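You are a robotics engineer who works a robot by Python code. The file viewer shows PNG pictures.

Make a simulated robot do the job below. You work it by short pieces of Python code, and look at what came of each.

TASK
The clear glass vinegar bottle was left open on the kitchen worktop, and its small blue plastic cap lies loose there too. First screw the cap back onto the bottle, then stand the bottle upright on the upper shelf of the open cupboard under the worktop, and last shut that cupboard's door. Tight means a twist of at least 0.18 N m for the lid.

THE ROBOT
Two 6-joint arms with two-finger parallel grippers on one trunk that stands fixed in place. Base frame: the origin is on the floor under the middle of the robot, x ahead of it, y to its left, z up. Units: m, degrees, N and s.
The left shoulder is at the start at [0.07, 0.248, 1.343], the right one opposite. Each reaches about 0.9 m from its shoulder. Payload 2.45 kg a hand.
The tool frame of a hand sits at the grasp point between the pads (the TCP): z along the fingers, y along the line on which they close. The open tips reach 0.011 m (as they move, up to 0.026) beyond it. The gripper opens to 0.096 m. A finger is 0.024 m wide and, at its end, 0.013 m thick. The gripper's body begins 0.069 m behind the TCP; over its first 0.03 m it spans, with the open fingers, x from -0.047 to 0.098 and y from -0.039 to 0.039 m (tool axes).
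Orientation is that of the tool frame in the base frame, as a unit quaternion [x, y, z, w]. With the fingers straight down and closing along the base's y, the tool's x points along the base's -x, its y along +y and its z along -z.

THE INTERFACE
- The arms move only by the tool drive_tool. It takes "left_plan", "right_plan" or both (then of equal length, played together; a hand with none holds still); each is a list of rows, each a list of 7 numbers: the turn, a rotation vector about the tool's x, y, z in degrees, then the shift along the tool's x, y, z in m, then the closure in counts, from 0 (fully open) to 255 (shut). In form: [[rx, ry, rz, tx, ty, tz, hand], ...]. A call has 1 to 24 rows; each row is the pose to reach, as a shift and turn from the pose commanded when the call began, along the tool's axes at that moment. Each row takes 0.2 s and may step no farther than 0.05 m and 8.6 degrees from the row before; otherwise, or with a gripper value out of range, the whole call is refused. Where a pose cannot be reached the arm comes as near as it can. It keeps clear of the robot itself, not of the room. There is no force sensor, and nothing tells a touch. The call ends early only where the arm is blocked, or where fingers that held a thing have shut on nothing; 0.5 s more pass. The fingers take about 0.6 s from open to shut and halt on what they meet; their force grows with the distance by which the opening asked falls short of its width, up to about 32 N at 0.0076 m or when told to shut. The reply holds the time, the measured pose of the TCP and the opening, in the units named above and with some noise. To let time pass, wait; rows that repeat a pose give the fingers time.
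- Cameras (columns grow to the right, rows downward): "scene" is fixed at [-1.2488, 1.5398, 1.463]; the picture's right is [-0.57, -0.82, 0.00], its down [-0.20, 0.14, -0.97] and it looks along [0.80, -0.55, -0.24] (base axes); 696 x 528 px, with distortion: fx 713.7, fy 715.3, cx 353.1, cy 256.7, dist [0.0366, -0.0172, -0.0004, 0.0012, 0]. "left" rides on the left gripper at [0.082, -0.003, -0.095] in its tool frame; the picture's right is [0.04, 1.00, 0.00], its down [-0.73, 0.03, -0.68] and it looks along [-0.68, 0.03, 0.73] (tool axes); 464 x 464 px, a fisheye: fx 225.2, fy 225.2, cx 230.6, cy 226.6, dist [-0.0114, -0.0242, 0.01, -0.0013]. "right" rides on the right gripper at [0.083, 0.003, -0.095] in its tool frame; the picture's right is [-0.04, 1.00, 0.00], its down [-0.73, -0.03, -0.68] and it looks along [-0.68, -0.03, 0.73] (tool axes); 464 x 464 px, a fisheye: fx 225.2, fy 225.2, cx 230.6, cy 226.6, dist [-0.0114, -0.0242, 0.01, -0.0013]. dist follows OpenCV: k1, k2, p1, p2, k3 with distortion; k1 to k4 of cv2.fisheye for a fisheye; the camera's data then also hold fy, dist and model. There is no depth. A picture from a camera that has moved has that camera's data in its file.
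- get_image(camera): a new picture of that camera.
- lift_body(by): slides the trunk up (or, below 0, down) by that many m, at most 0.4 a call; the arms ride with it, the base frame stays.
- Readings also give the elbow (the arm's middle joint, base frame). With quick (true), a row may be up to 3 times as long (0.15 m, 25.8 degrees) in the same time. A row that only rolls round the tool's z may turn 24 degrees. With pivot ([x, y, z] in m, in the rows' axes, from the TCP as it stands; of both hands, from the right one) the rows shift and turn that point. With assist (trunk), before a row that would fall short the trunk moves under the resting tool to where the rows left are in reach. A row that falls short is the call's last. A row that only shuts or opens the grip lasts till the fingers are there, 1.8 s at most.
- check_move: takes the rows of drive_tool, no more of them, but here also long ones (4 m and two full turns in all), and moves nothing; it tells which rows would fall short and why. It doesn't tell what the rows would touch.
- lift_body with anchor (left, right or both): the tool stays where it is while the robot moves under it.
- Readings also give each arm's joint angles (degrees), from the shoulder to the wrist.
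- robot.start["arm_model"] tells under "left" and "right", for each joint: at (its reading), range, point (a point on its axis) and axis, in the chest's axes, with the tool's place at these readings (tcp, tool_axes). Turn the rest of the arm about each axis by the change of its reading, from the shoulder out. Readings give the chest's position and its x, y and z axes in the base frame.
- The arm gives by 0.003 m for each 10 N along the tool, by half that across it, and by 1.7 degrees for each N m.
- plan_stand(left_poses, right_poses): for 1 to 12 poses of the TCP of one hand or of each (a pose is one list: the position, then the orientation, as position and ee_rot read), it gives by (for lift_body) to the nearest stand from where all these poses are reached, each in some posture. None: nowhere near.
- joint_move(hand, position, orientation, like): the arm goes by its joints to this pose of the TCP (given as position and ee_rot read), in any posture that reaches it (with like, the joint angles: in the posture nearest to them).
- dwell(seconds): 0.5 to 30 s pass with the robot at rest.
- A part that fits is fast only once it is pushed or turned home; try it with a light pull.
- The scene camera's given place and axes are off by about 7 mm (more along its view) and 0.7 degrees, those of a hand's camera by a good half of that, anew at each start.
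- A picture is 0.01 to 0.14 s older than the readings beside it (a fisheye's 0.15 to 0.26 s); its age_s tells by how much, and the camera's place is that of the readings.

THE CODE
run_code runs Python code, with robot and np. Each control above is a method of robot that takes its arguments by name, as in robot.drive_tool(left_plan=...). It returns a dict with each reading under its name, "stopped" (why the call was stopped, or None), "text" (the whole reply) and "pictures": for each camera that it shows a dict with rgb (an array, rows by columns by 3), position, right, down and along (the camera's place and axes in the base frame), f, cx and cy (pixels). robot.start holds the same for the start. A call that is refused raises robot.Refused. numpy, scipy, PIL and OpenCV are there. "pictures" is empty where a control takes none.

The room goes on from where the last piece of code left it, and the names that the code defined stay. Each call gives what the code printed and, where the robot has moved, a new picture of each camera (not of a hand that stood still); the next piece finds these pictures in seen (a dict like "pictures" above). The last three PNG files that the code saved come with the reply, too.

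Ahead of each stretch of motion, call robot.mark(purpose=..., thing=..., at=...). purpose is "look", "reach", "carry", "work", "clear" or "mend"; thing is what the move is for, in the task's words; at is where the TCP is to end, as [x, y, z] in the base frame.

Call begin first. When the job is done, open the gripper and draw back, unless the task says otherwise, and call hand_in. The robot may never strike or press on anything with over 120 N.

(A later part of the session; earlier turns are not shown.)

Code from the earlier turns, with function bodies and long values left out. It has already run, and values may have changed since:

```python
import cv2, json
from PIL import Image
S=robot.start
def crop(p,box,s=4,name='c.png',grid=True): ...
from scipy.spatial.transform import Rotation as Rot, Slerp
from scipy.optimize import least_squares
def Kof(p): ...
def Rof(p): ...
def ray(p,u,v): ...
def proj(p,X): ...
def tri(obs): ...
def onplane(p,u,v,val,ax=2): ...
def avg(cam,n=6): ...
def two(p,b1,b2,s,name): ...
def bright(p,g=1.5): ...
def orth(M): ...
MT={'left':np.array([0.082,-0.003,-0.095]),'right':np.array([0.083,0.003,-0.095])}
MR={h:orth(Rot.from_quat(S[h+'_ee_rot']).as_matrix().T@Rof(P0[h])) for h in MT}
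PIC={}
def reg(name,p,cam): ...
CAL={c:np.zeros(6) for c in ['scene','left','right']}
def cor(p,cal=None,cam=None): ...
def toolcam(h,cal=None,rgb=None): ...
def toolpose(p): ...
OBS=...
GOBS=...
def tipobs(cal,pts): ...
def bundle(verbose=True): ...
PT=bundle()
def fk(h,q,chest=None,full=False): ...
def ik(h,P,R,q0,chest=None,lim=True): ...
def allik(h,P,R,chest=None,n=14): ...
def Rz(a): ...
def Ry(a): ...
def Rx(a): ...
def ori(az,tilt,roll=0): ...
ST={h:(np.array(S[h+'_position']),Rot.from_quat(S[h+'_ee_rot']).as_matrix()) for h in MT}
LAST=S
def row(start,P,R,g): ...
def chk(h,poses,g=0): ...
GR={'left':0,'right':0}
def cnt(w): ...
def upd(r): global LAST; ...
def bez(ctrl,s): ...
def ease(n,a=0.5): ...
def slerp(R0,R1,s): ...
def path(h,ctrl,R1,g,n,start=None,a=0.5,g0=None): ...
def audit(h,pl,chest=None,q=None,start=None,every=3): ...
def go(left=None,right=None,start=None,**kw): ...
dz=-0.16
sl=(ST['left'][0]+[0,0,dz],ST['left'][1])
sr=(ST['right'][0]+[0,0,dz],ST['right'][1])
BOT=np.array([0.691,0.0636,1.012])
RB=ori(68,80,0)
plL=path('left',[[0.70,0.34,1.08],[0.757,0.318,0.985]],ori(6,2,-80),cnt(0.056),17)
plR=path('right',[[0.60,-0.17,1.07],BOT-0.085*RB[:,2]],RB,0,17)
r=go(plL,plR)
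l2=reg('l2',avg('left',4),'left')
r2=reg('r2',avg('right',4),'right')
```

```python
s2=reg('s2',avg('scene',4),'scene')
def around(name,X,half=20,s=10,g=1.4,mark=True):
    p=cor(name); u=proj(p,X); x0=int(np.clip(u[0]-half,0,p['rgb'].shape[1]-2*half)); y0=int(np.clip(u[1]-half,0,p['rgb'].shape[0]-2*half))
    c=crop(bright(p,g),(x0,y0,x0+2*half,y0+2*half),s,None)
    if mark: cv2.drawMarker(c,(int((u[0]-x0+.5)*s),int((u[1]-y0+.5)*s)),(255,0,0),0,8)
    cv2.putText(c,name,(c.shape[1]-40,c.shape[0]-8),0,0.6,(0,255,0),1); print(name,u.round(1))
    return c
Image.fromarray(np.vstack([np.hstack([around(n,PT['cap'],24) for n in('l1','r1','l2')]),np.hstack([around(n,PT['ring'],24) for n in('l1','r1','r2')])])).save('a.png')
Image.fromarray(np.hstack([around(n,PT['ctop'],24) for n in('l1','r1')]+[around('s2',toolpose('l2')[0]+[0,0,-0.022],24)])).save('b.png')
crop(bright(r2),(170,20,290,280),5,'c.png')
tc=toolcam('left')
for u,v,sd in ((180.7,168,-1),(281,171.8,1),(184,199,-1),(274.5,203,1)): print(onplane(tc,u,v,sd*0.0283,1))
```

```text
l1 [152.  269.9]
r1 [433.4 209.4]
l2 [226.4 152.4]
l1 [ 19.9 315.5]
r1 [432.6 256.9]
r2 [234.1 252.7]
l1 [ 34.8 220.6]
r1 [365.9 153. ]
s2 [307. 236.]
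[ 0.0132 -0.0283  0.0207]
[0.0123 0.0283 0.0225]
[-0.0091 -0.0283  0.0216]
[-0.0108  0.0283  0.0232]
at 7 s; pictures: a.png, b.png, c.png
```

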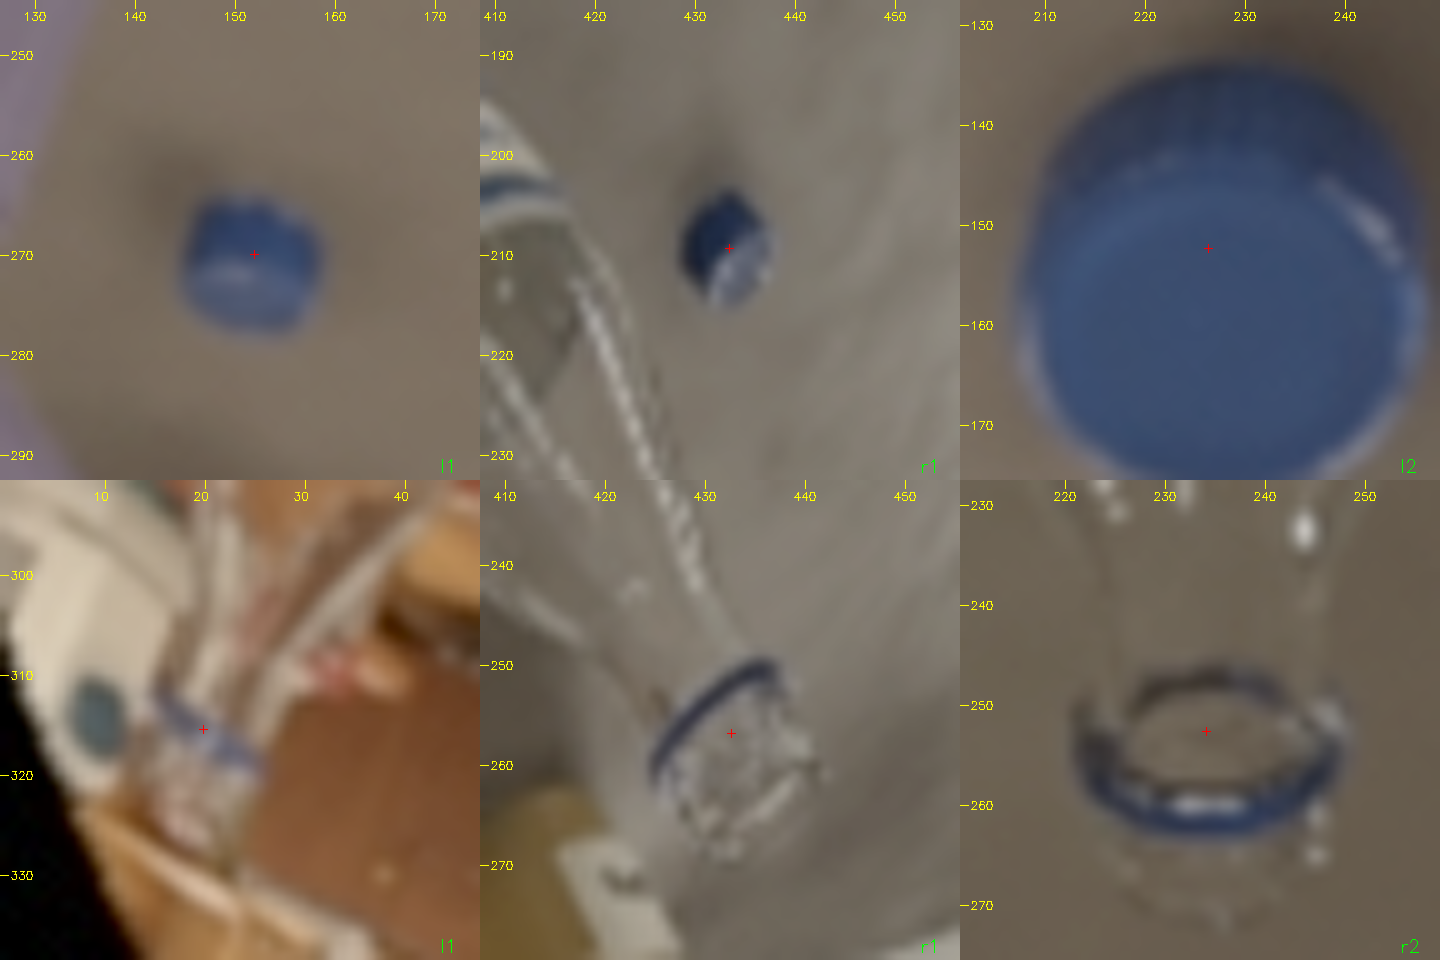

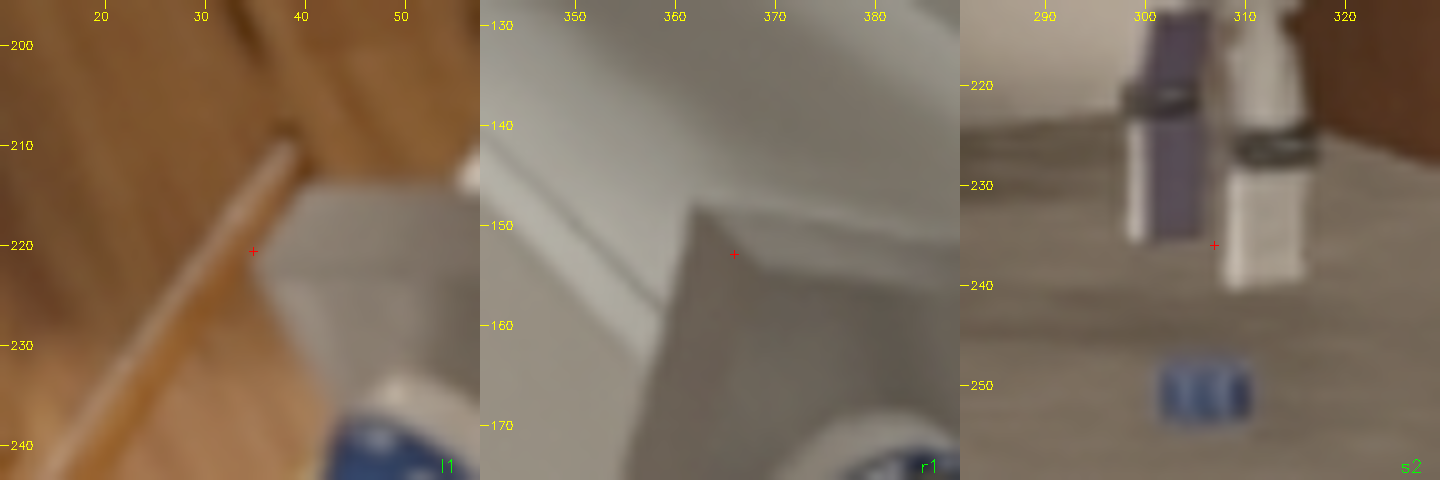

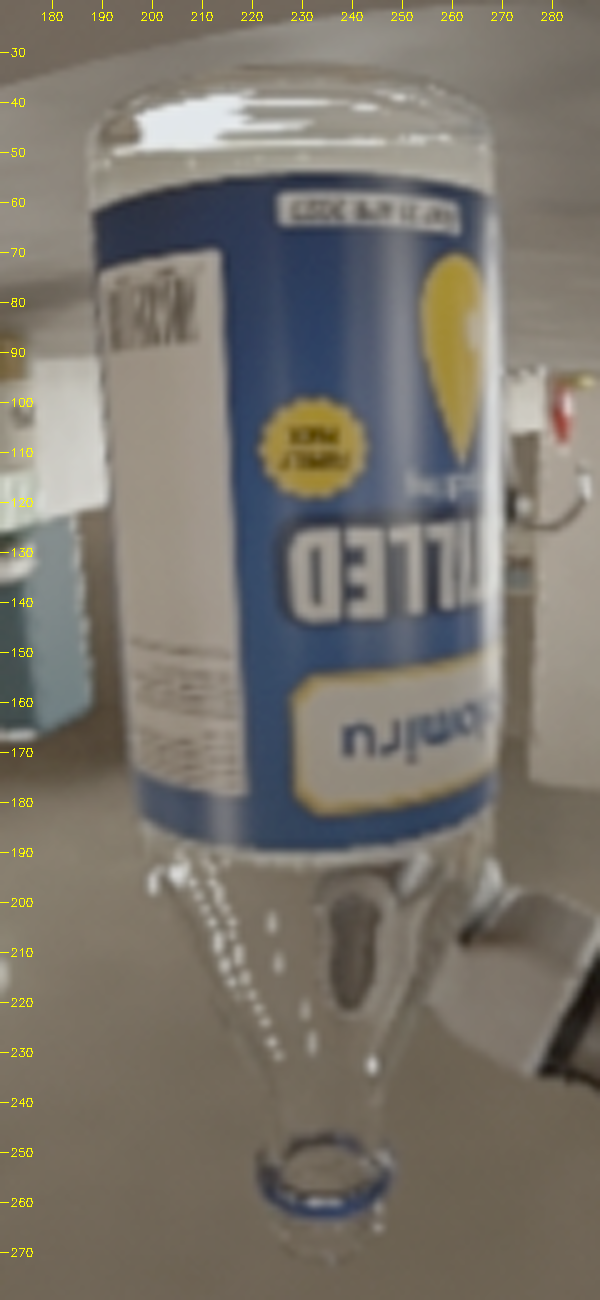

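```python
OFF={}
def cor(p,cal=None,cam=None,off=None):
    o=None
    if isinstance(p,str): o=(OFF if off is None else off).get(p); p=PIC[p]
    c=(cal or CAL)[cam or p['cam']]; q=dict(p); R=orth(Rof(p))
    q['position']=p['position']+R@c[:3]; R=R@Rot.from_rotvec(c[3:]).as_matrix()
    if o is not None: q['position']=q['position']+o[:3]; R=Rot.from_rotvec(o[3:]).as_matrix()@R
    q['right'],q['down'],q['along']=R.T; return q
def toolpose(p,off=None):
    o=None
    if isinstance(p,str): o=(OFF if off is None else off).get(p); p=PIC[p]
    h=p['cam']; R=orth(Rof(p))@MR[h].T; pos=p['position']
    if o is not None: pos=pos+o[:3]; R=Rot.from_rotvec(o[3:]).as_matrix()@R
    return pos-R@MT[h],R
TIPS=[('s0','l0',[0,0,0.011],317.0,166.3),('s2','l2',[0,0,0.022],307.2,237.7)]
READ={'l0':[0.432,0.4822,1.2528],'r0':[0.5641,-0.2474,1.3241],'l1':[0.4319,0.4814,1.1031],'r1':[0.5644,-0.2476,1.1735],'l2':ST['left'][0],'r2':ST['right'][0]}
EXTRA=[lambda cal,pts:[pts['foot'][2]/0.004,(pts['dbl'][2]-pts['dbr'][2])/0.002,(pts['hb'][0]-pts['ht'][0])/0.002,(pts['hb'][1]-pts['ht'][1])/0.002,(pts['cap'][2]-pts['ctop'][2]-0.009)/0.0015,(pts['ctop'][0]-pts['cbot'][0])/.001,(pts['ctop'][1]-pts['cbot'][1])/.001]]
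def bundle(show=None):
    names=list(OBS); gn=list(GOBS); cams=['scene','left','right']
    allp=sorted({o[0] for n in names for o in OBS[n]}|{t[0] for t in TIPS}|{t[1] for t in TIPS}); hp=[k for k in allp if PIC[k]['cam']!='scene']
    x0=np.concatenate([CAL[c] for c in cams]+[tri([(cor(o[0]),o[1],o[2]) for o in OBS[n]])[0] for n in names]+[GOBS[g][0] for g in gn]+[np.zeros(6*len(hp))])
    b=18+3*len(names+gn)
    def un(x):
        return {c:x[6*i:6*i+6] for i,c in enumerate(cams)},{n:x[18+3*i:21+3*i] for i,n in enumerate(names+gn)},{k:x[b+6*i:b+6*i+6] for i,k in enumerate(hp)}
    def f(x):
        cal,pts,off=un(x); r=[]
        r+=list(cal['scene']/[.006,.006,.012,.01,.01,.01])
        for h in cams[1:]: r+=list(cal[h]/[.0035,.0035,.006,.006,.006,.006])
        for k in hp:
            r+=list(off[k]/[.0008,.0008,.0008,.0015,.0015,.0015])
            if k in READ: r+=list((toolpose(k,off)[0]-READ[k])/.0008)
        cp={k:cor(k,cal,None,off) for k in allp}
        for n in names:
            for o in OBS[n]: r+=list((proj(cp[o[0]],pts[n])-o[1:3])/(o[3] if len(o)>3 else 0.5))
        for sn,hn,tp,u,v in TIPS:
            t,R=toolpose(hn,off); r+=list((proj(cp[sn],t+R@tp)-[u,v])/0.5)
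        tc={h:toolcam(h,cal) for h in cams[1:]}
        for g in gn:
            r+=list((pts[g]-GOBS[g][0])/GOBS[g][1])
            for h,s,u,v in GOBS[g][2]: r+=list((proj(tc[h],pts[g]*[1,s,1])-[u,v])/0.7)
        r+=[(pts['tipn'][0]+pts['tipf'][0])/.0003,(pts['basen'][0]+pts['basef'][0])/.0003,(pts['tipn'][2]-pts['tipf'][2])/.0005,(pts['basen'][2]-pts['basef'][2])/.0003]
        for e in EXTRA: r+=list(e(cal,pts))
        return np.array(r)
    s=least_squares(f,x0,x_scale=0.01,loss='soft_l1',f_scale=2,max_nfev=12)
    cal,pts,off=un(s.x); sd=np.sqrt(np.diag(np.linalg.inv(s.jac.T@s.jac))); cs,ps,_=un(sd)
    CAL.update(cal); OFF.update(off)
    print('cost',s.cost,len(s.fun)-len(x0))
    for c in cams: print(c,cal[c][:3],np.degrees(cal[c][3:]),'+-',cs[c][:3],np.degrees(cs[c][3:]))
    for n in (show or names): print(n,pts[n],ps[n],[np.round(proj(cor(o[0]),pts[n])-o[1:3],1).tolist() for o in OBS[n]])
    for k in hp: print(k,off[k][:3],np.degrees(off[k][3:]).round(2),toolpose(k)[0])
    return pts
OBS['ctop']=[('s0',399.5,249.2),('l0',63.3,186.2),('l1',34.8,222)]
OBS['cbot']=[('s0',399.3,257.3),('l0',67.8,180.4),('r0',334.8,125.5),('r1',361.7,148),('l1',40.6,214)]
OBS['cap']+=[('l1',151.5,271.2),('r1',433.2,209.6),('l2',227.9,154.6)]
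OBS['ring']+=[('l1',19.9,316),('r1',431.7,256.3),('r2',234.4,254.8)]
PT=bundle()
# silhouette fit of the cap
def circ(c,r,ax=[0,0,1],n=48):
    ax=np.array(ax,float); ax/=np.linalg.norm(ax); u=np.cross(ax,[0,1,0]); u/=np.linalg.norm(u); v=np.cross(ax,u); t=np.linspace(0,2*np.pi,n,endpoint=False)
    return np.array(c)+r*(np.outer(np.cos(t),u)+np.outer(np.sin(t),v))
def blue_contour(p,box,th=12,s=6):
    x0,y0,x1,y1=box; c=cv2.resize(p['rgb'][y0:y1,x0:x1].astype(np.float32),None,fx=s,fy=s,interpolation=cv2.INTER_CUBIC)
    m=((c[...,2]-c[...,0])>th).astype(np.uint8); cs,_=cv2.findContours(m,0,1); k=max(cs,key=len)[:,0]
    return (k+0.5)/s-0.5+[x0,y0]
ct=blue_contour(l2,(200,125,255,185),5)[::8]; L=cor('l2')
def sil(x):
    c=np.array([x[0],x[1],PT['cap'][2]]); pts=np.vstack([proj(L,circ(c+[0,0,x[3]/2],x[2])),proj(L,circ(c-[0,0,x[3]/2],x[2]))])
    from scipy.spatial import ConvexHull
    eq=ConvexHull(pts).equations; return (ct@eq[:,:2].T+eq[:,2]).max(1)
s=least_squares(sil,[0.76,0.318,0.015,0.018],x_scale=.001); print(s.x,np.std(s.fun))
R2=cor('r2')
for pr in (((188.2,62),(268.3,60)),((191.5,120),(270,120)),((197,178),(268.7,178))):
    a=[np.arctan2(*ray(R2,*p)[1][[1,0]]) for p in pr]; D=np.linalg.norm(PT['ring'][:2]-R2['position'][:2]); m=np.mean(a)
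    print('bottle r',D*np.sin(abs(a[0]-a[1])/2),R2['position'][:2]+D*np.array([np.cos(m),np.sin(m)]))
def zat(p,u,v,rad,c):
    o,d=ray(p,u,v); D=np.linalg.norm(c[:2]-o[:2])-rad; return o[2]+d[2]*D/np.linalg.norm(d[:2])
print('base',zat(R2,228,32.5,0.029,PT['ring']),'label top',zat(R2,233,189.5,0.033,PT['ring']),'ring top',zat(R2,234.5,263.5,0.015,PT['ring']),'lip',zat(R2,235,272,0.0125,PT['ring']))
```

```text
cost 59.01545746252825 140
scene [ 0.0012 -0.0013 -0.0047] [ 0.2361  0.4653 -0.2068] +- [0.0046 0.0052 0.0066] [0.1316 0.1136 0.1338]
left [-0.0001  0.0009  0.0119] [-0.4196 -0.0346 -0.1811] +- [0.0002 0.0008 0.001 ] [0.1641 0.0834 0.0835]
right [-0.0008 -0.0009  0.0021] [ 0.2318  0.3379 -0.2229] +- [0.0002 0.0008 0.0011] [0.1689 0.0919 0.0921]
cap [0.7593 0.3181 0.9149] [0.0007 0.0008 0.0015] [[0.1, -0.0], [0.0, 0.1], [-0.1, 0.3], [0.1, -0.2], [0.5, 0.2], [-0.1, -0.0]]
ring [0.6904 0.0628 1.1221] [0.0007 0.0009 0.0012] [[0.1, -0.1], [-0.2, 0.1], [-0.4, 0.0], [-0.4, -0.1], [0.5, 0.9], [-0.2, -0.2]]
ctop [0.6314 0.0172 0.9055] [0.0013 0.0014 0.0016] [[-0.1, 0.1], [-0.6, 0.4], [-0.0, -0.0]]
cbot [0.631  0.0179 0.8775] [0.0011 0.0011 0.0016] [[-0.1, -0.1], [-0.1, 0.5], [-0.8, -0.3], [0.5, 0.0], [-0.2, 0.2]]
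dbl [0.6707 0.3614 0.1473] [0.0035 0.0022 0.0036] [[0.5, 0.5], [-0.2, -0.2], [0.4, 0.5]]
dbr [0.6689 0.0443 0.148 ] [0.0033 0.0023 0.0036] [[-0.1, 0.1], [0.0, -0.1], [-0.1, 0.0]]
foot [ 0.6687  0.0224 -0.0059] [0.0038 0.0025 0.0038] [[-0.1, 0.5], [-0.4, 0.3], [0.2, -0.2]]
hb [0.6296 0.3183 0.6687] [0.0019 0.0014 0.0025] [[0.3, 0.5], [-0.3, 0.4], [0.4, 0.1]]
ht [0.6289 0.3175 0.8371] [0.0016 0.0013 0.0019] [[0.1, -0.2], [0.3, 0.2], [-0.1, -0.1]]
odb [0.3434 0.6692 0.1598] [0.0036 0.004  0.0097] [[0.2, -0.4], [0.1, 0.2]]
odt [0.3445 0.6881 0.8753] [0.0018 0.0016 0.0021] [[0.3, 0.2], [0.5, 0.0]]
red [0.1724 0.1503 0.2514] [0.0031 0.0021 0.0035] [[-0.1, -0.0], [0.1, -0.4], [-0.2, -0.0]]
led [ 0.1728 -0.1547  0.2514] [0.0031 0.0024 0.0037] [[-0.1, 0.1], [-0.0, -0.3], [-0.2, -0.0]]
l0 [0.0007 0.     0.0005] [-0.02 -0.02  0.  ] [0.4302 0.4814 1.2532]
l1 [ 0.0002  0.0001 -0.0002] [-0.01 -0.   -0.  ] [0.431  0.4807 1.1048]
l2 [ 0.0004  0.0002 -0.0003] [-0. -0. -0.] [0.7545 0.3171 0.9874]
r0 [ 0.     -0.0001  0.0001] [ 0.01 -0.01 -0.01] [ 0.5646 -0.2473  1.3241]
r1 [0.     0.0004 0.0006] [ 0.02 -0.01  0.  ] [ 0.565  -0.2478  1.1739]
r2 [0.     0.0001 0.0001] [-0.  0. -0.] [ 0.6591 -0.0154  1.0286]
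[0.7592 0.3191 0.0156 0.0152] 0.250021989321214
bottle r 0.03144820160852034 [0.6904 0.0628]
bottle r 0.03193058504832246 [0.69   0.0629]
bottle r 0.03179046160536868 [0.6897 0.0631]
base 0.9124541244216483 label top 1.0310257853461013 ring top 1.121757254871044 lip 1.136683957003752
at 7 s; pictures: none, as the robot has not moved
```

```python
ST['left']=toolpose('l2'); ST['right']=toolpose('r2')
BOT=np.array([0.690,0.063,1.010]); CG=np.array([0.7585,0.3186,0.935]); RC=ori(6,1.7,-80)
plL=path('left',[CG+[0,0,0.02],CG],RC,cnt(0.046),6); plR=path('right',[BOT],RB,cnt(0.088),6)
for gl,gr in ((cnt(0.036),cnt(0.072)),(cnt(0.028),cnt(0.062)),(255,255)):
    plL.append((CG,RC,gl)); plR.append((BOT,RB,gr))
t=robot.check_move(left_plan=[row(ST['left'],*p) for p in plL],right_plan=[row(ST['right'],*p) for p in plR])['text']; print(t)
if 'every row' in t:
    robot.mark(purpose='reach',thing='small blue plastic cap (left hand) and vinegar bottle (right hand)',at=CG.tolist())
    r=go(plL,plR)
    l3=reg('l3',avg('left',4),'left'); r3=reg('r3',avg('right',4),'right'); s3=reg('s3',avg('scene',4),'scene')
    READ['l3']=ST['left'][0]; READ['r3']=ST['right'][0]
    print(toolpose('l3')[0],toolpose('r3')[0])
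    crop(bright(l3),(170,130,290,250),8,'a.png'); crop(bright(r3),(170,250,290,350),8,'b.png'); crop(s3,(280,170,430,270),7,'c.png')
```

```text
every row is in reach
left err [ 0.0018 -0.001   0.0022] [-0.23  0.07  0.02]
right err [-0.0016  0.0012  0.0009] [-0.05  0.26  0.4 ]
clock: 10.6
left_position: [0.7603, 0.3176, 0.9372]
left_ee_rot: [-0.682, 0.731, -0.01, 0.01]
left_grip_width: 0.031
left_joint angles: [97.0, 5.9, 0.0, 23.9, -0.5, -71.2, 80.3]
left_elbow: [0.445, 0.2873, 1.2075]
right_position: [0.6884, 0.0642, 1.0109]
right_ee_rot: [-0.43, 0.635, 0.362, 0.53]
right_grip_width: 0.0634
right_joint angles: [111.4, -15.3, 0.0, 78.9, 118.5, -67.2, -149.0]
right_elbow: [0.4213, -0.1463, 1.2975]
left joints allow a turn about the tool's z of: [250.0, -90.0]
right joints allow a turn about the tool's z of: [320.0, -20.0]
trunk travel left (down, up): [-0.677, 0.163]
chest position: [0.0046, 0.0005, 1.1942]
chest axes: [[1.0, 0.0, -0.0042], [0.0, 1.0, -0.0007], [0.0042, 0.0007, 1.0]]
[0.7596 0.3178 0.9375] [0.6882 0.0644 1.0113]
at 11 s; pictures: scene, right, left, a.png, b.png, c.png
```

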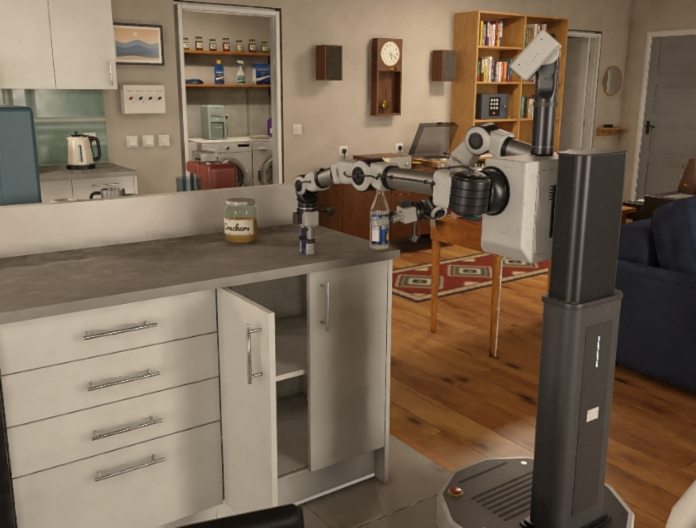

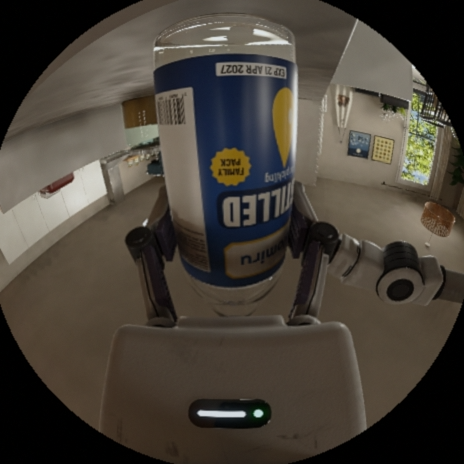

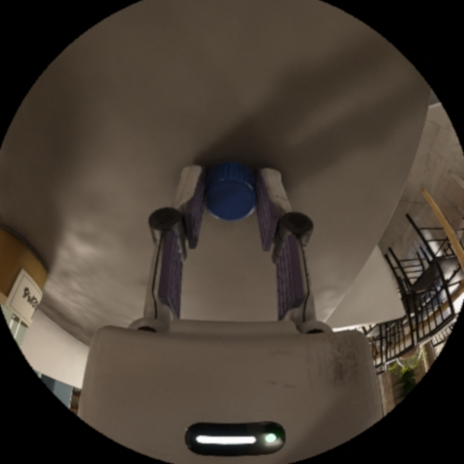

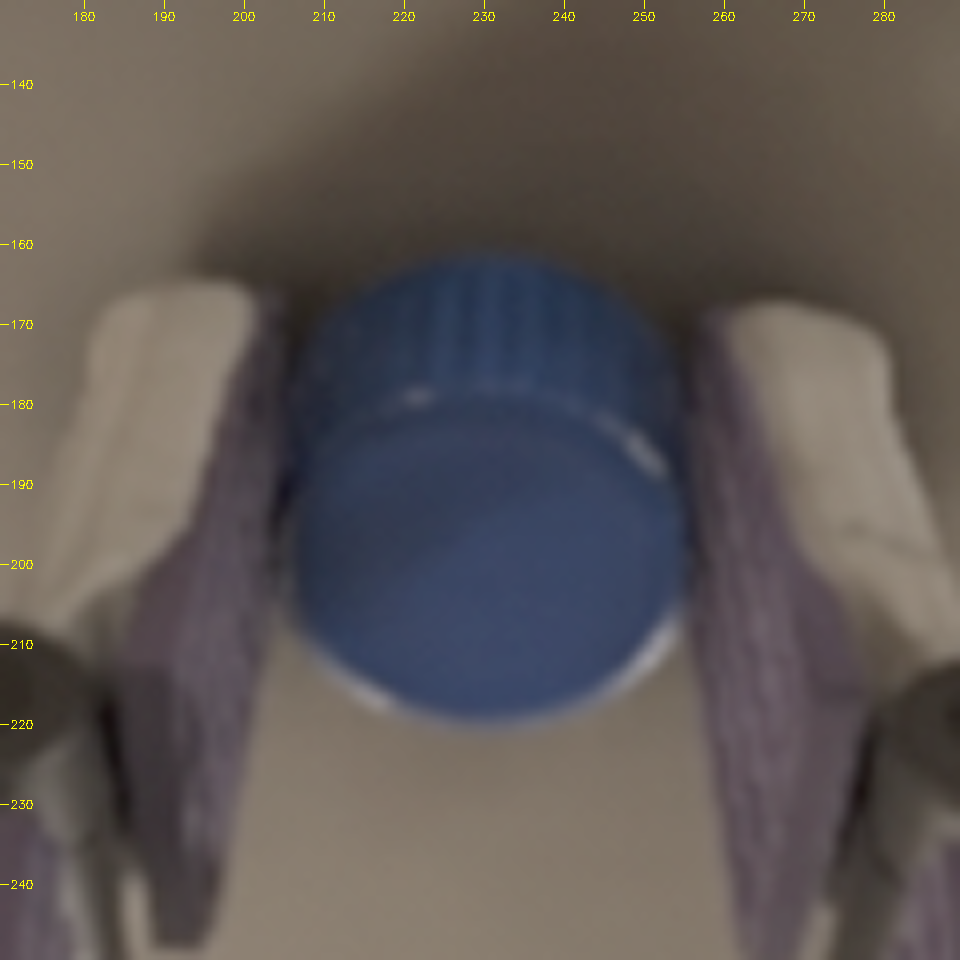

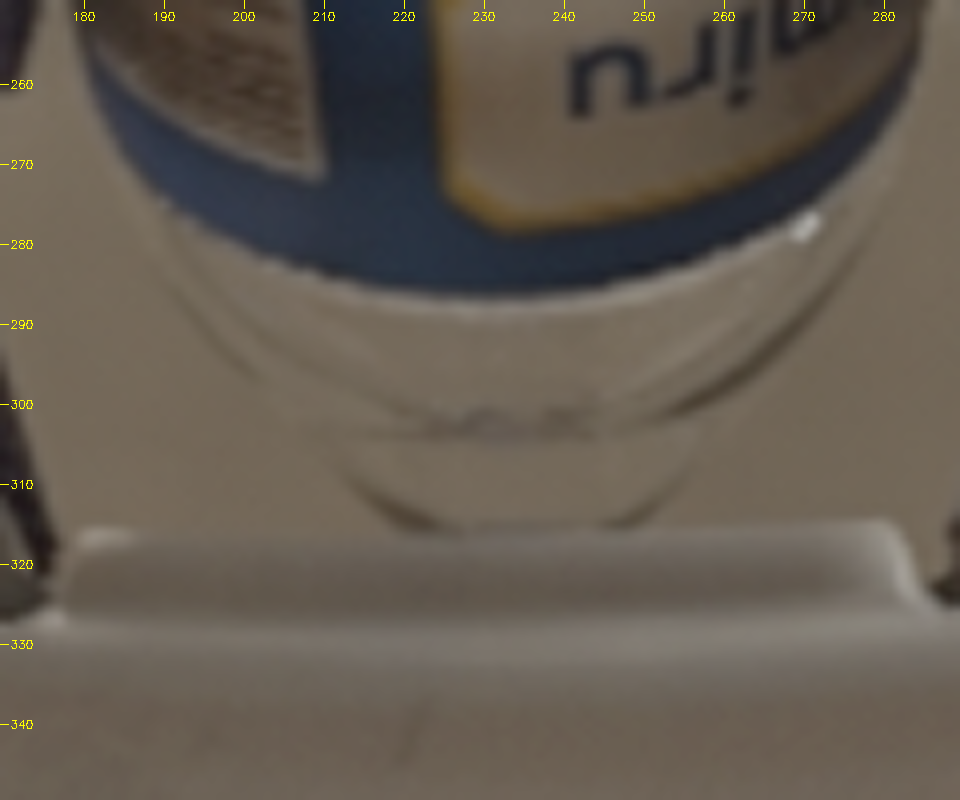

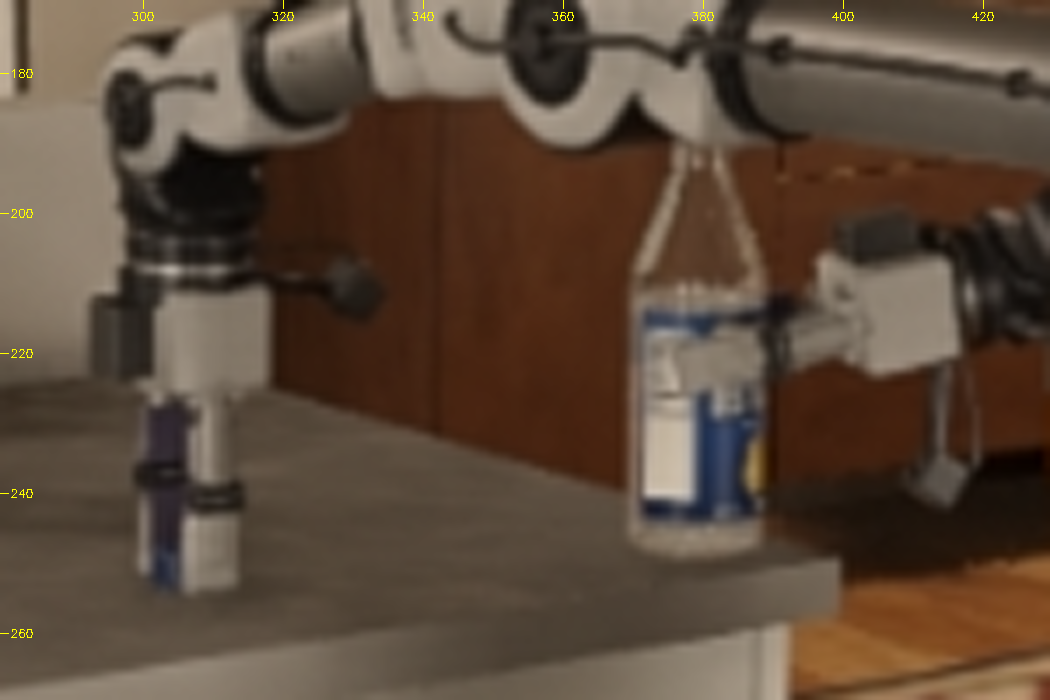

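```python
from scipy.spatial import ConvexHull
tc=toolcam('left')
for u,v,sd in ((204.5,165.5,-1),(257.3,167.7,1)): print('tip',onplane(tc,u,v,0.0119,0))
sil_pts=np.array([(231,161.2),(220,163),(212,168),(207.5,174),(242,163.6),(249,168.5),(253,174.5),(206.3,204),(210,212),(218,218),(230,220.6),(242,218.3),(250,213),(254.5,205),(255.6,196),(205.3,195)])
for rr in (0.0155,0.016):
    def f(x):
        pts=np.vstack([proj(tc,circ([x[0],x[1],x[2]],rr)),proj(tc,circ([x[0],x[1],x[3]],rr))]); eq=ConvexHull(pts).equations
        return (sil_pts@eq[:,:2].T+eq[:,2]).max(1)
    s=least_squares(f,[0,0,0.012,0.028],x_scale=.001); print(rr,s.x,s.fun.round(1))
Image.fromarray(np.hstack([crop(bright(s3),(292,232,322,262),20,None),crop(bright(s2),(292,232,322,262),20,None)])).save('a.png')
crop(bright(r3),(140,0,310,100),7,'b.png')
R3=cor('r3'); print('base r3',zat(R3,225,13.5,0.028,PT['ring']),'label top',zat(R3,232,286.5,0.032,PT['ring']))
ST['left']=(np.array([0.7599,0.3177,0.9370]),toolpose('l3')[1])
H=np.array([0.690,0.063,1.19]); RS=ori(0,0,-148)
plL=path('left',[[0.745,0.318,1.03],[0.68,0.25,1.20],[0.685,0.12,1.205],H],RS,255,16)
q=audit('left',plL,every=1)
print(robot.check_move(left_plan=[row(ST['left'],*p) for p in plL])['text'])
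```

```text
tip [ 0.0119 -0.0157  0.0298]
tip [0.0119 0.0151 0.0297]
0.0155 [-0.0071  0.0002  0.0215  0.0443] [-0.5 -0.1  0.5  1.3 -0.2  0.2  0.7 -1.1 -0.2  0.3  0.4  0.2  0.  -0.7 -0.2 -0.3]
0.016 [-0.0097  0.0003  0.025   0.0486] [-0.5 -0.1  0.5  1.3 -0.2  0.2  0.7 -1.1 -0.2  0.3  0.4  0.2  0.  -0.7 -0.2 -0.3]
base r3 0.913506623422207 label top 1.0271681452430028
left 0 [0.757 0.317 0.951] [100.   6.   0.  28.  -1. -70.  83.] 0.0 elbow [0.44 0.29 1.23]
left 1 [0.753 0.315 0.971] [104.   6.   0.  33.  -1. -70.  86.] 0.0 elbow [0.44 0.29 1.25]
left 2 [0.747 0.31  0.996] [108.   5.   0.  38.  -2. -69.  90.] 0.0 elbow [0.44 0.28 1.28]
left 3 [0.739 0.301 1.024] [112.   5.   0.  42.  -2. -69.  95.] 0.0 elbow [0.43 0.28 1.31]
left 4 [0.73  0.289 1.055] [117.   4.   0.  46.  -2. -70. 100.] 0.0 elbow [0.42 0.27 1.34]
left 5 [0.721 0.272 1.086] [121.   2.   0.  49.  -1. -71. 106.] 0.0 elbow [0.41 0.26 1.36]
left 6 [0.711 0.251 1.116] [125.   0.   0.  51.  -0. -73. 112.] 0.0 elbow [0.4  0.25 1.38]
left 7 [0.703 0.227 1.142] [127.  -2.   0.  52.   1. -75. 118.] 0.0 elbow [0.39 0.23 1.4 ]
left 8 [0.697 0.201 1.163] [129.  -5.   0.  51.   3. -77. 125.] 0.0 elbow [0.38 0.22 1.41]
left 9 [0.692 0.174 1.178] [130.  -7.   0.  50.   5. -79. 131.] 0.0 elbow [0.38 0.2  1.41]
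left 10 [0.689 0.147 1.188] [130. -10.   0.  48.   6. -82. 138.] 0.0 elbow [0.37 0.18 1.41]
left 11 [0.688 0.123 1.193] [129. -12.   0.  45.   7. -84. 144.] 0.0 elbow [0.37 0.17 1.4 ]
left 12 [0.688 0.102 1.195] [128. -14.   0.  42.   8. -86. 149.] 0.0 elbow [0.38 0.16 1.4 ]
left 13 [0.688 0.085 1.194] [127. -15.   0.  39.   9. -87. 154.] 0.0 elbow [0.38 0.15 1.39]
left 14 [0.689 0.072 1.192] [126. -16.   0.  36.   9. -88. 159.] 0.0 elbow [0.38 0.14 1.38]
left 15 [0.69  0.063 1.19 ] [124. -17.   0.  34.   9. -89. 162.] 0.0 elbow [0.38 0.14 1.37]
max step 0.0373 4.84
every row is in reach
at 11 s; pictures: scene, a.png, b.png
```

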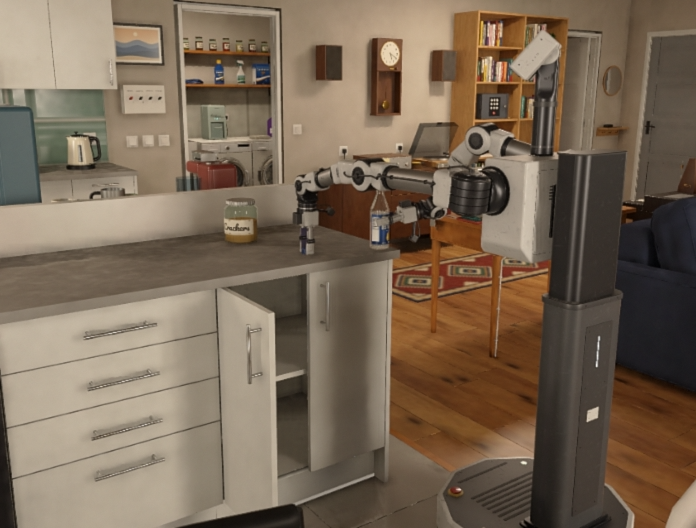

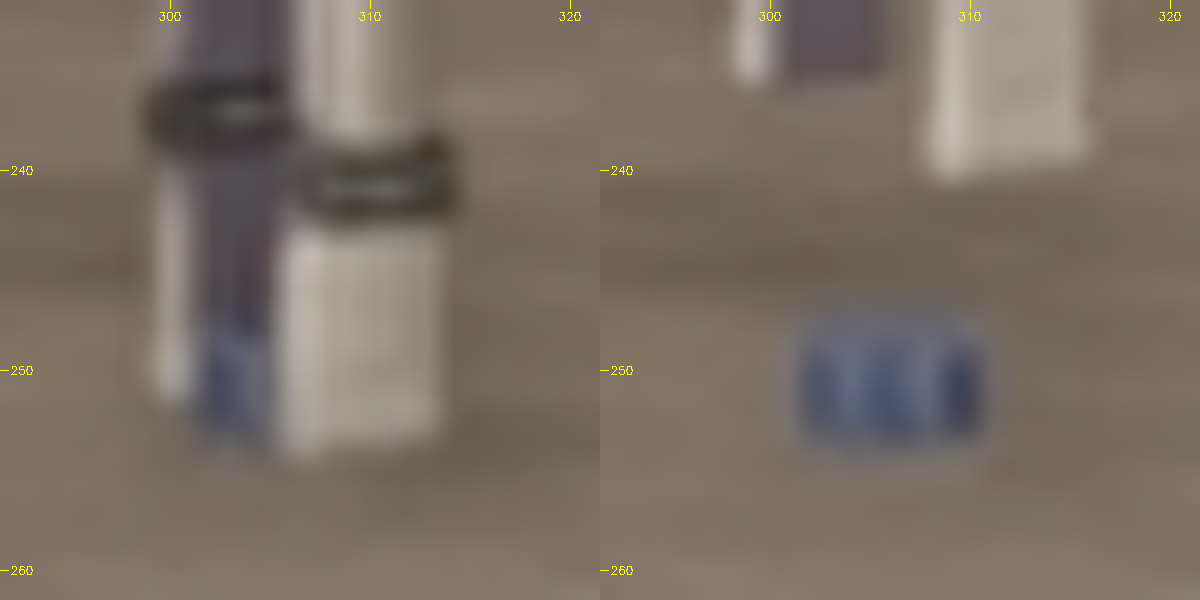

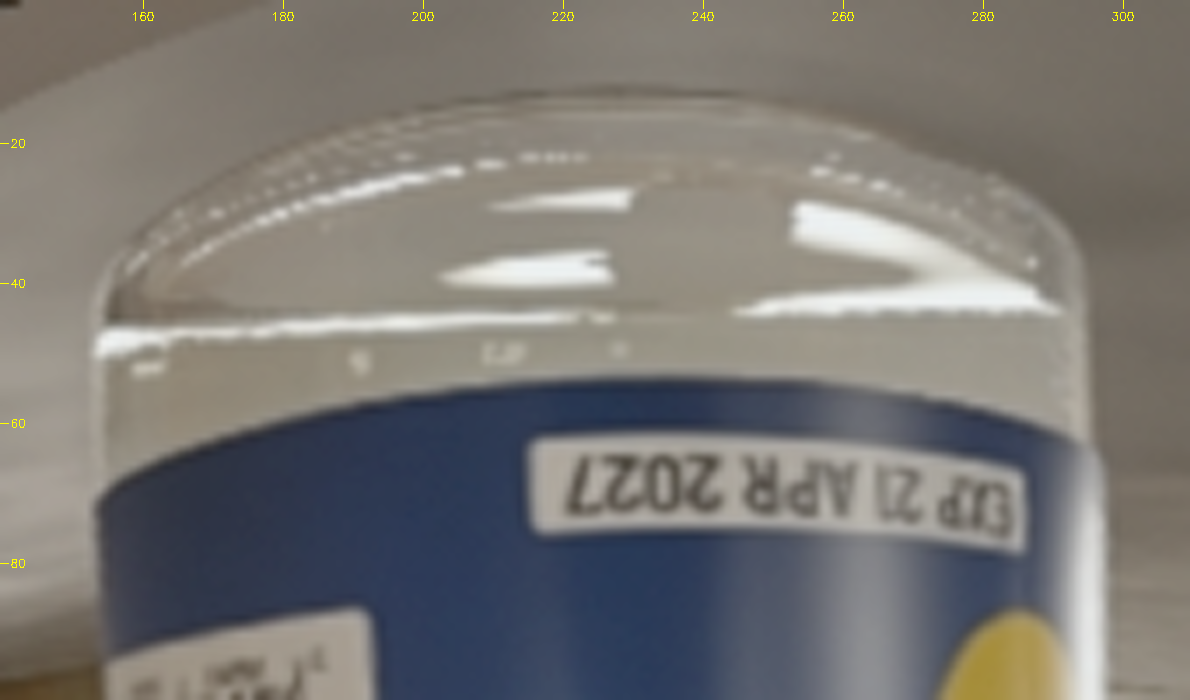

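```python
H=np.array([0.6912,0.0624,1.185]); RS=ori(0,0,-150)
plL=path('left',[[0.745,0.318,1.03],[0.68,0.25,1.20],[0.685,0.12,1.205],H],RS,255,16)
robot.mark(purpose='carry',thing='small blue plastic cap',at=[0.691,0.0625,1.16])
r=go(plL)
def snap(i,hands=('left','right')):
    for h in hands:
        n=h[0]+str(i); globals()[n]=reg(n,avg(h,4),h); READ[n]=np.array(LAST[h+'_position']); print(n,toolpose(n)[0],'tool z',toolpose(n)[1][:,2])
    n='s'+str(i); globals()[n]=reg(n,avg('scene',4),'scene')
snap(4)
crop(bright(l4),(170,100,290,230),8,'a.png'); crop(bright(s4),(355,150,405,200),20,'b.png')
print(proj(cor('l4'),PT['ring']))
```

```text
left err [-0.0016  0.0027 -0.0034] [-0.17 -0.19  0.09]
clock: 15.0
left_position: [0.6896, 0.0651, 1.1816]
left_ee_rot: [0.966, -0.258, 0.002, 0.001]
left_grip_width: 0.031
left_joint angles: [126.4, -16.7, 0.0, 39.1, 10.0, -85.7, 163.0]
left_elbow: [0.3746, 0.1387, 1.3817]
right_position: [0.6888, 0.064, 1.0109]
right_ee_rot: [-0.429, 0.635, 0.36, 0.531]
right_grip_width: 0.0634
right_joint angles: [111.5, -15.3, 0.0, 79.0, 118.6, -67.3, -149.2]
right_elbow: [0.4192, -0.1499, 1.2995]
left joints allow a turn about the tool's z of: [330.0, 0.0]
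trunk travel left (down, up): [-0.677, 0.163]
chest position: [0.0055, 0.0008, 1.1932]
chest axes: [[1.0, 0.0, -0.0051], [0.0, 1.0, -0.0003], [0.0051, 0.0003, 1.0]]
l4 [0.6875 0.0623 1.183 ] tool z [ 0.001  -0.0059 -1.    ]
r4 [0.6886 0.0642 1.0112] tool z [ 0.3654  0.9139 -0.1765]
[227.9212 158.2569]
at 15 s; pictures: scene, left, a.png, b.png
```

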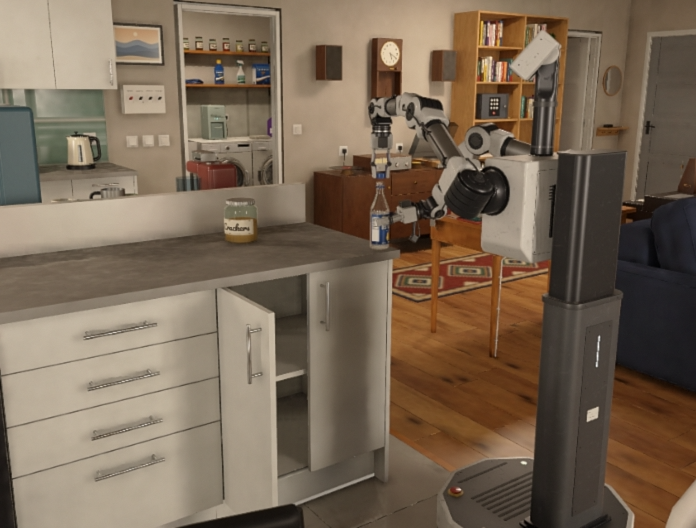

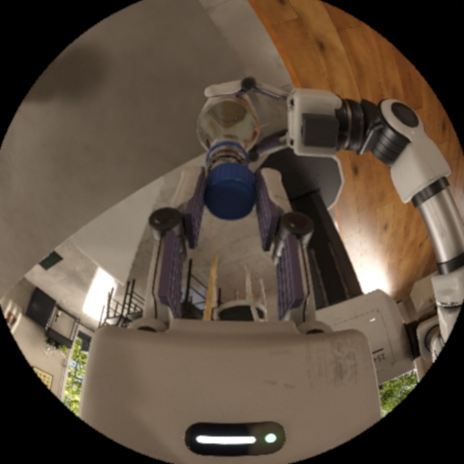

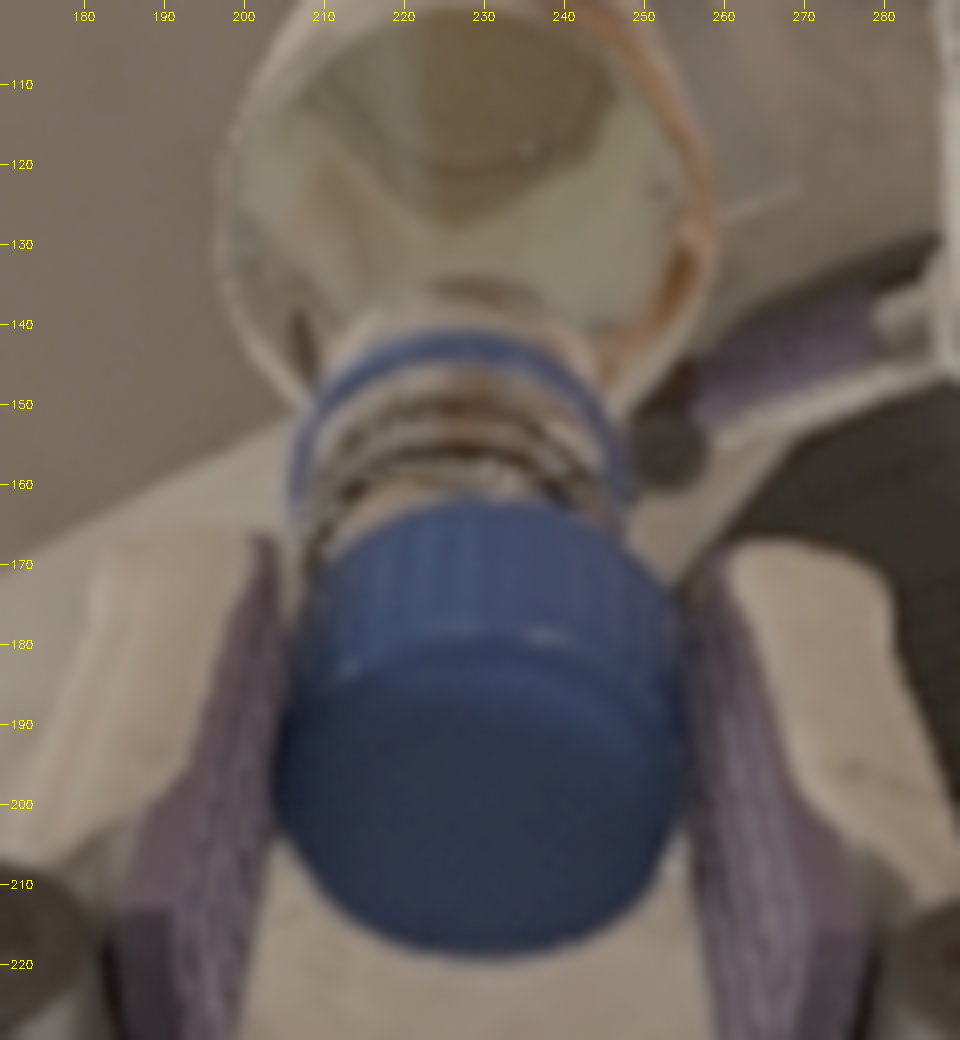

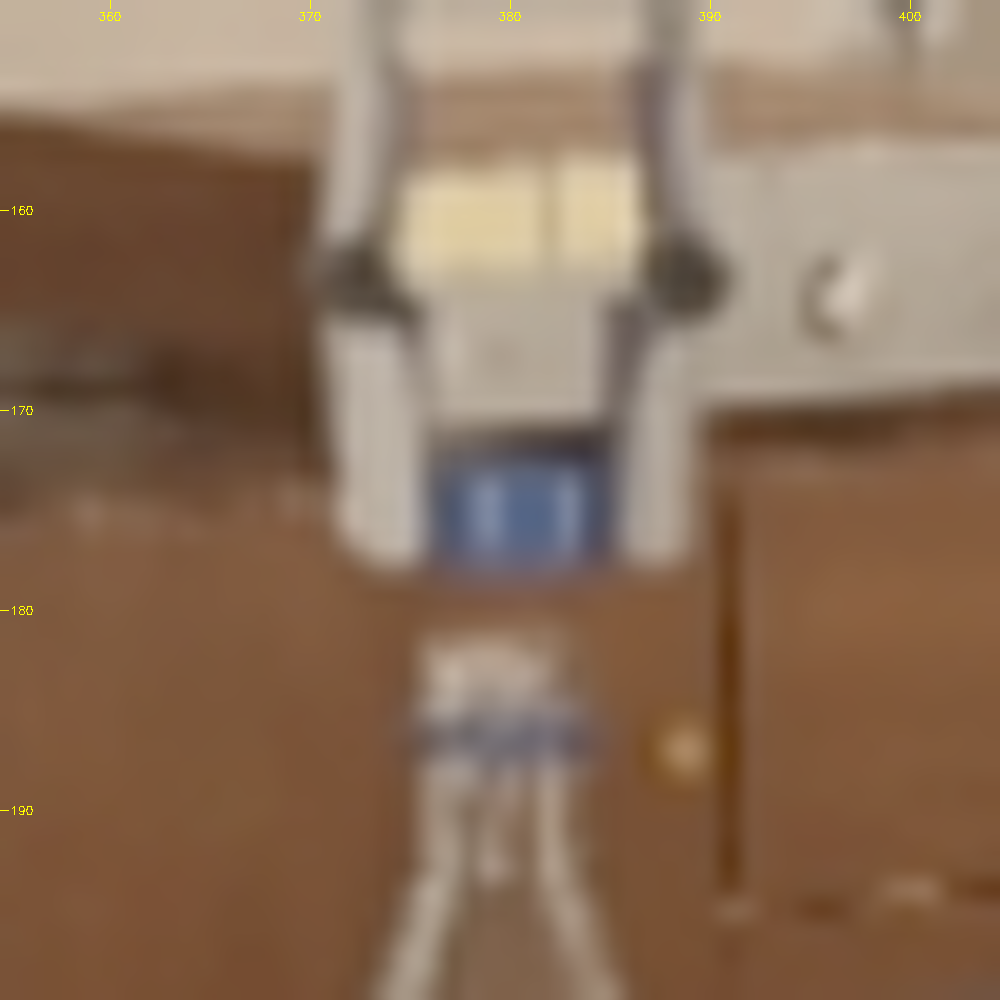

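```python
from scipy.ndimage import map_coordinates, gaussian_filter
def edge_pts(img,c,angs,r0,r1,sign):
    out=[]
    for a in angs:
        d=np.array([np.sin(np.radians(a)),-np.cos(np.radians(a))]); rr=np.arange(r0,r1,0.1); P=np.array(c)+np.outer(rr,d)
        v=map_coordinates(img,[P[:,1],P[:,0]],order=3); g=np.gradient(gaussian_filter(v,4))*sign; out.append(P[np.argmax(g)])
    return np.array(out)
red=l4['rgb'][...,0].astype(float)
ring_o=edge_pts(red,(227.4,160),np.arange(-90,56,8),18.5,23.5,1)
cap_t=edge_pts(red,(231,184),np.arange(-48,56,8),20,26,1)
cap_b=edge_pts(red,(230,197),np.arange(105,256,10),20,28,1)
cp_=np.vstack([cap_t,cap_b])
def hullres(pts,e):
    eq=ConvexHull(pts).equations; return (e@eq[:,:2].T+eq[:,2]).max(1)
S4=cor('s4')
zc=zat(S4,380.4,178.6,0.015,PT['ring']); zr=zat(S4,379.6,186.5,0.015,PT['ring']); zt=zat(S4,380.4,177.9,0.012,PT['ring'])
print('cap bottom',zc,'ring mid',zr,'tips',zt,'cap top',zat(S4,380.4,171.0,-0.0145,PT['ring']),'lip',zat(S4,379.6,181.2,-0.0125,PT['ring']))
for xc in (0.001,-0.0013,-0.004):
    s=least_squares(lambda x:hullres(np.vstack([proj(tc,circ([xc,x[0],x[1]],x[3])),proj(tc,circ([xc,x[4],x[2]],x[3]))]),cp_),[0,0.012,0.03,0.015,0],x_scale=.001)
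    print('cap x',xc,'ytop,ztop,zbot,r,ybot',s.x,np.std(s.fun).round(2))
    zb=s.x[2]+(zc-zr)+0.0018
    s2_=least_squares(lambda x:hullres(np.vstack([proj(tc,circ([x[0],x[1],zb],x[2])),proj(tc,circ([x[0],x[1],zb-0.0036],x[2]))]),ring_o),[0,0,0.015],x_scale=.001)
    print('   ring x,y,r',s2_.x,zb,np.std(s2_.fun).round(2))
c=crop(bright(l4),(190,130,270,230),11,None)
for p in np.vstack([ring_o,cp_]): cv2.circle(c,(int((p[0]-190+.5)*11),int((p[1]-130+.5)*11)),2,(255,0,0),-1)
Image.fromarray(c).save('a.png')
t,R=toolpose('l4'); print('ring in tool by base estimate',R.T@(PT['ring']-t), ST['left'][1].T@(PT['ring']-ST['left'][0]))
print('down in tool',R.T@[0,0,-1],ST['left'][1].T@[0,0,-1])
crop(bright(l4),(170,60,300,170),8,'b.png')
```

```text
cap bottom 1.149956593259156 ring mid 1.12298705769032 tips 1.1519496430560139 cap top 1.1722142155105337 lip 1.1374035125563227
cap x 0.001 ytop,ztop,zbot,r,ybot [-0.0005  0.0104  0.0321  0.0134  0.0004] 0.75
   ring x,y,r [ 0.0008 -0.0028  0.0151] 0.060870517755984094 0.27
cap x -0.0013 ytop,ztop,zbot,r,ybot [-0.0004  0.0135  0.0359  0.0139  0.0005] 0.75
   ring x,y,r [-0.0011 -0.0028  0.0155] 0.06465938384292275 0.27
cap x -0.004 ytop,ztop,zbot,r,ybot [-0.0003  0.0171  0.0403  0.0144  0.0006] 0.75
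   ring x,y,r [-0.0032 -0.0028  0.0159] 0.0691052943929091 0.27
ring in tool by base estimate [ 0.0021 -0.0021  0.0609] [0.0016 0.0015 0.0595]
down in tool [-0.0038 -0.0046  1.    ] [-0.0044 -0.0009  1.    ]
at 15 s; pictures: a.png, b.png
```

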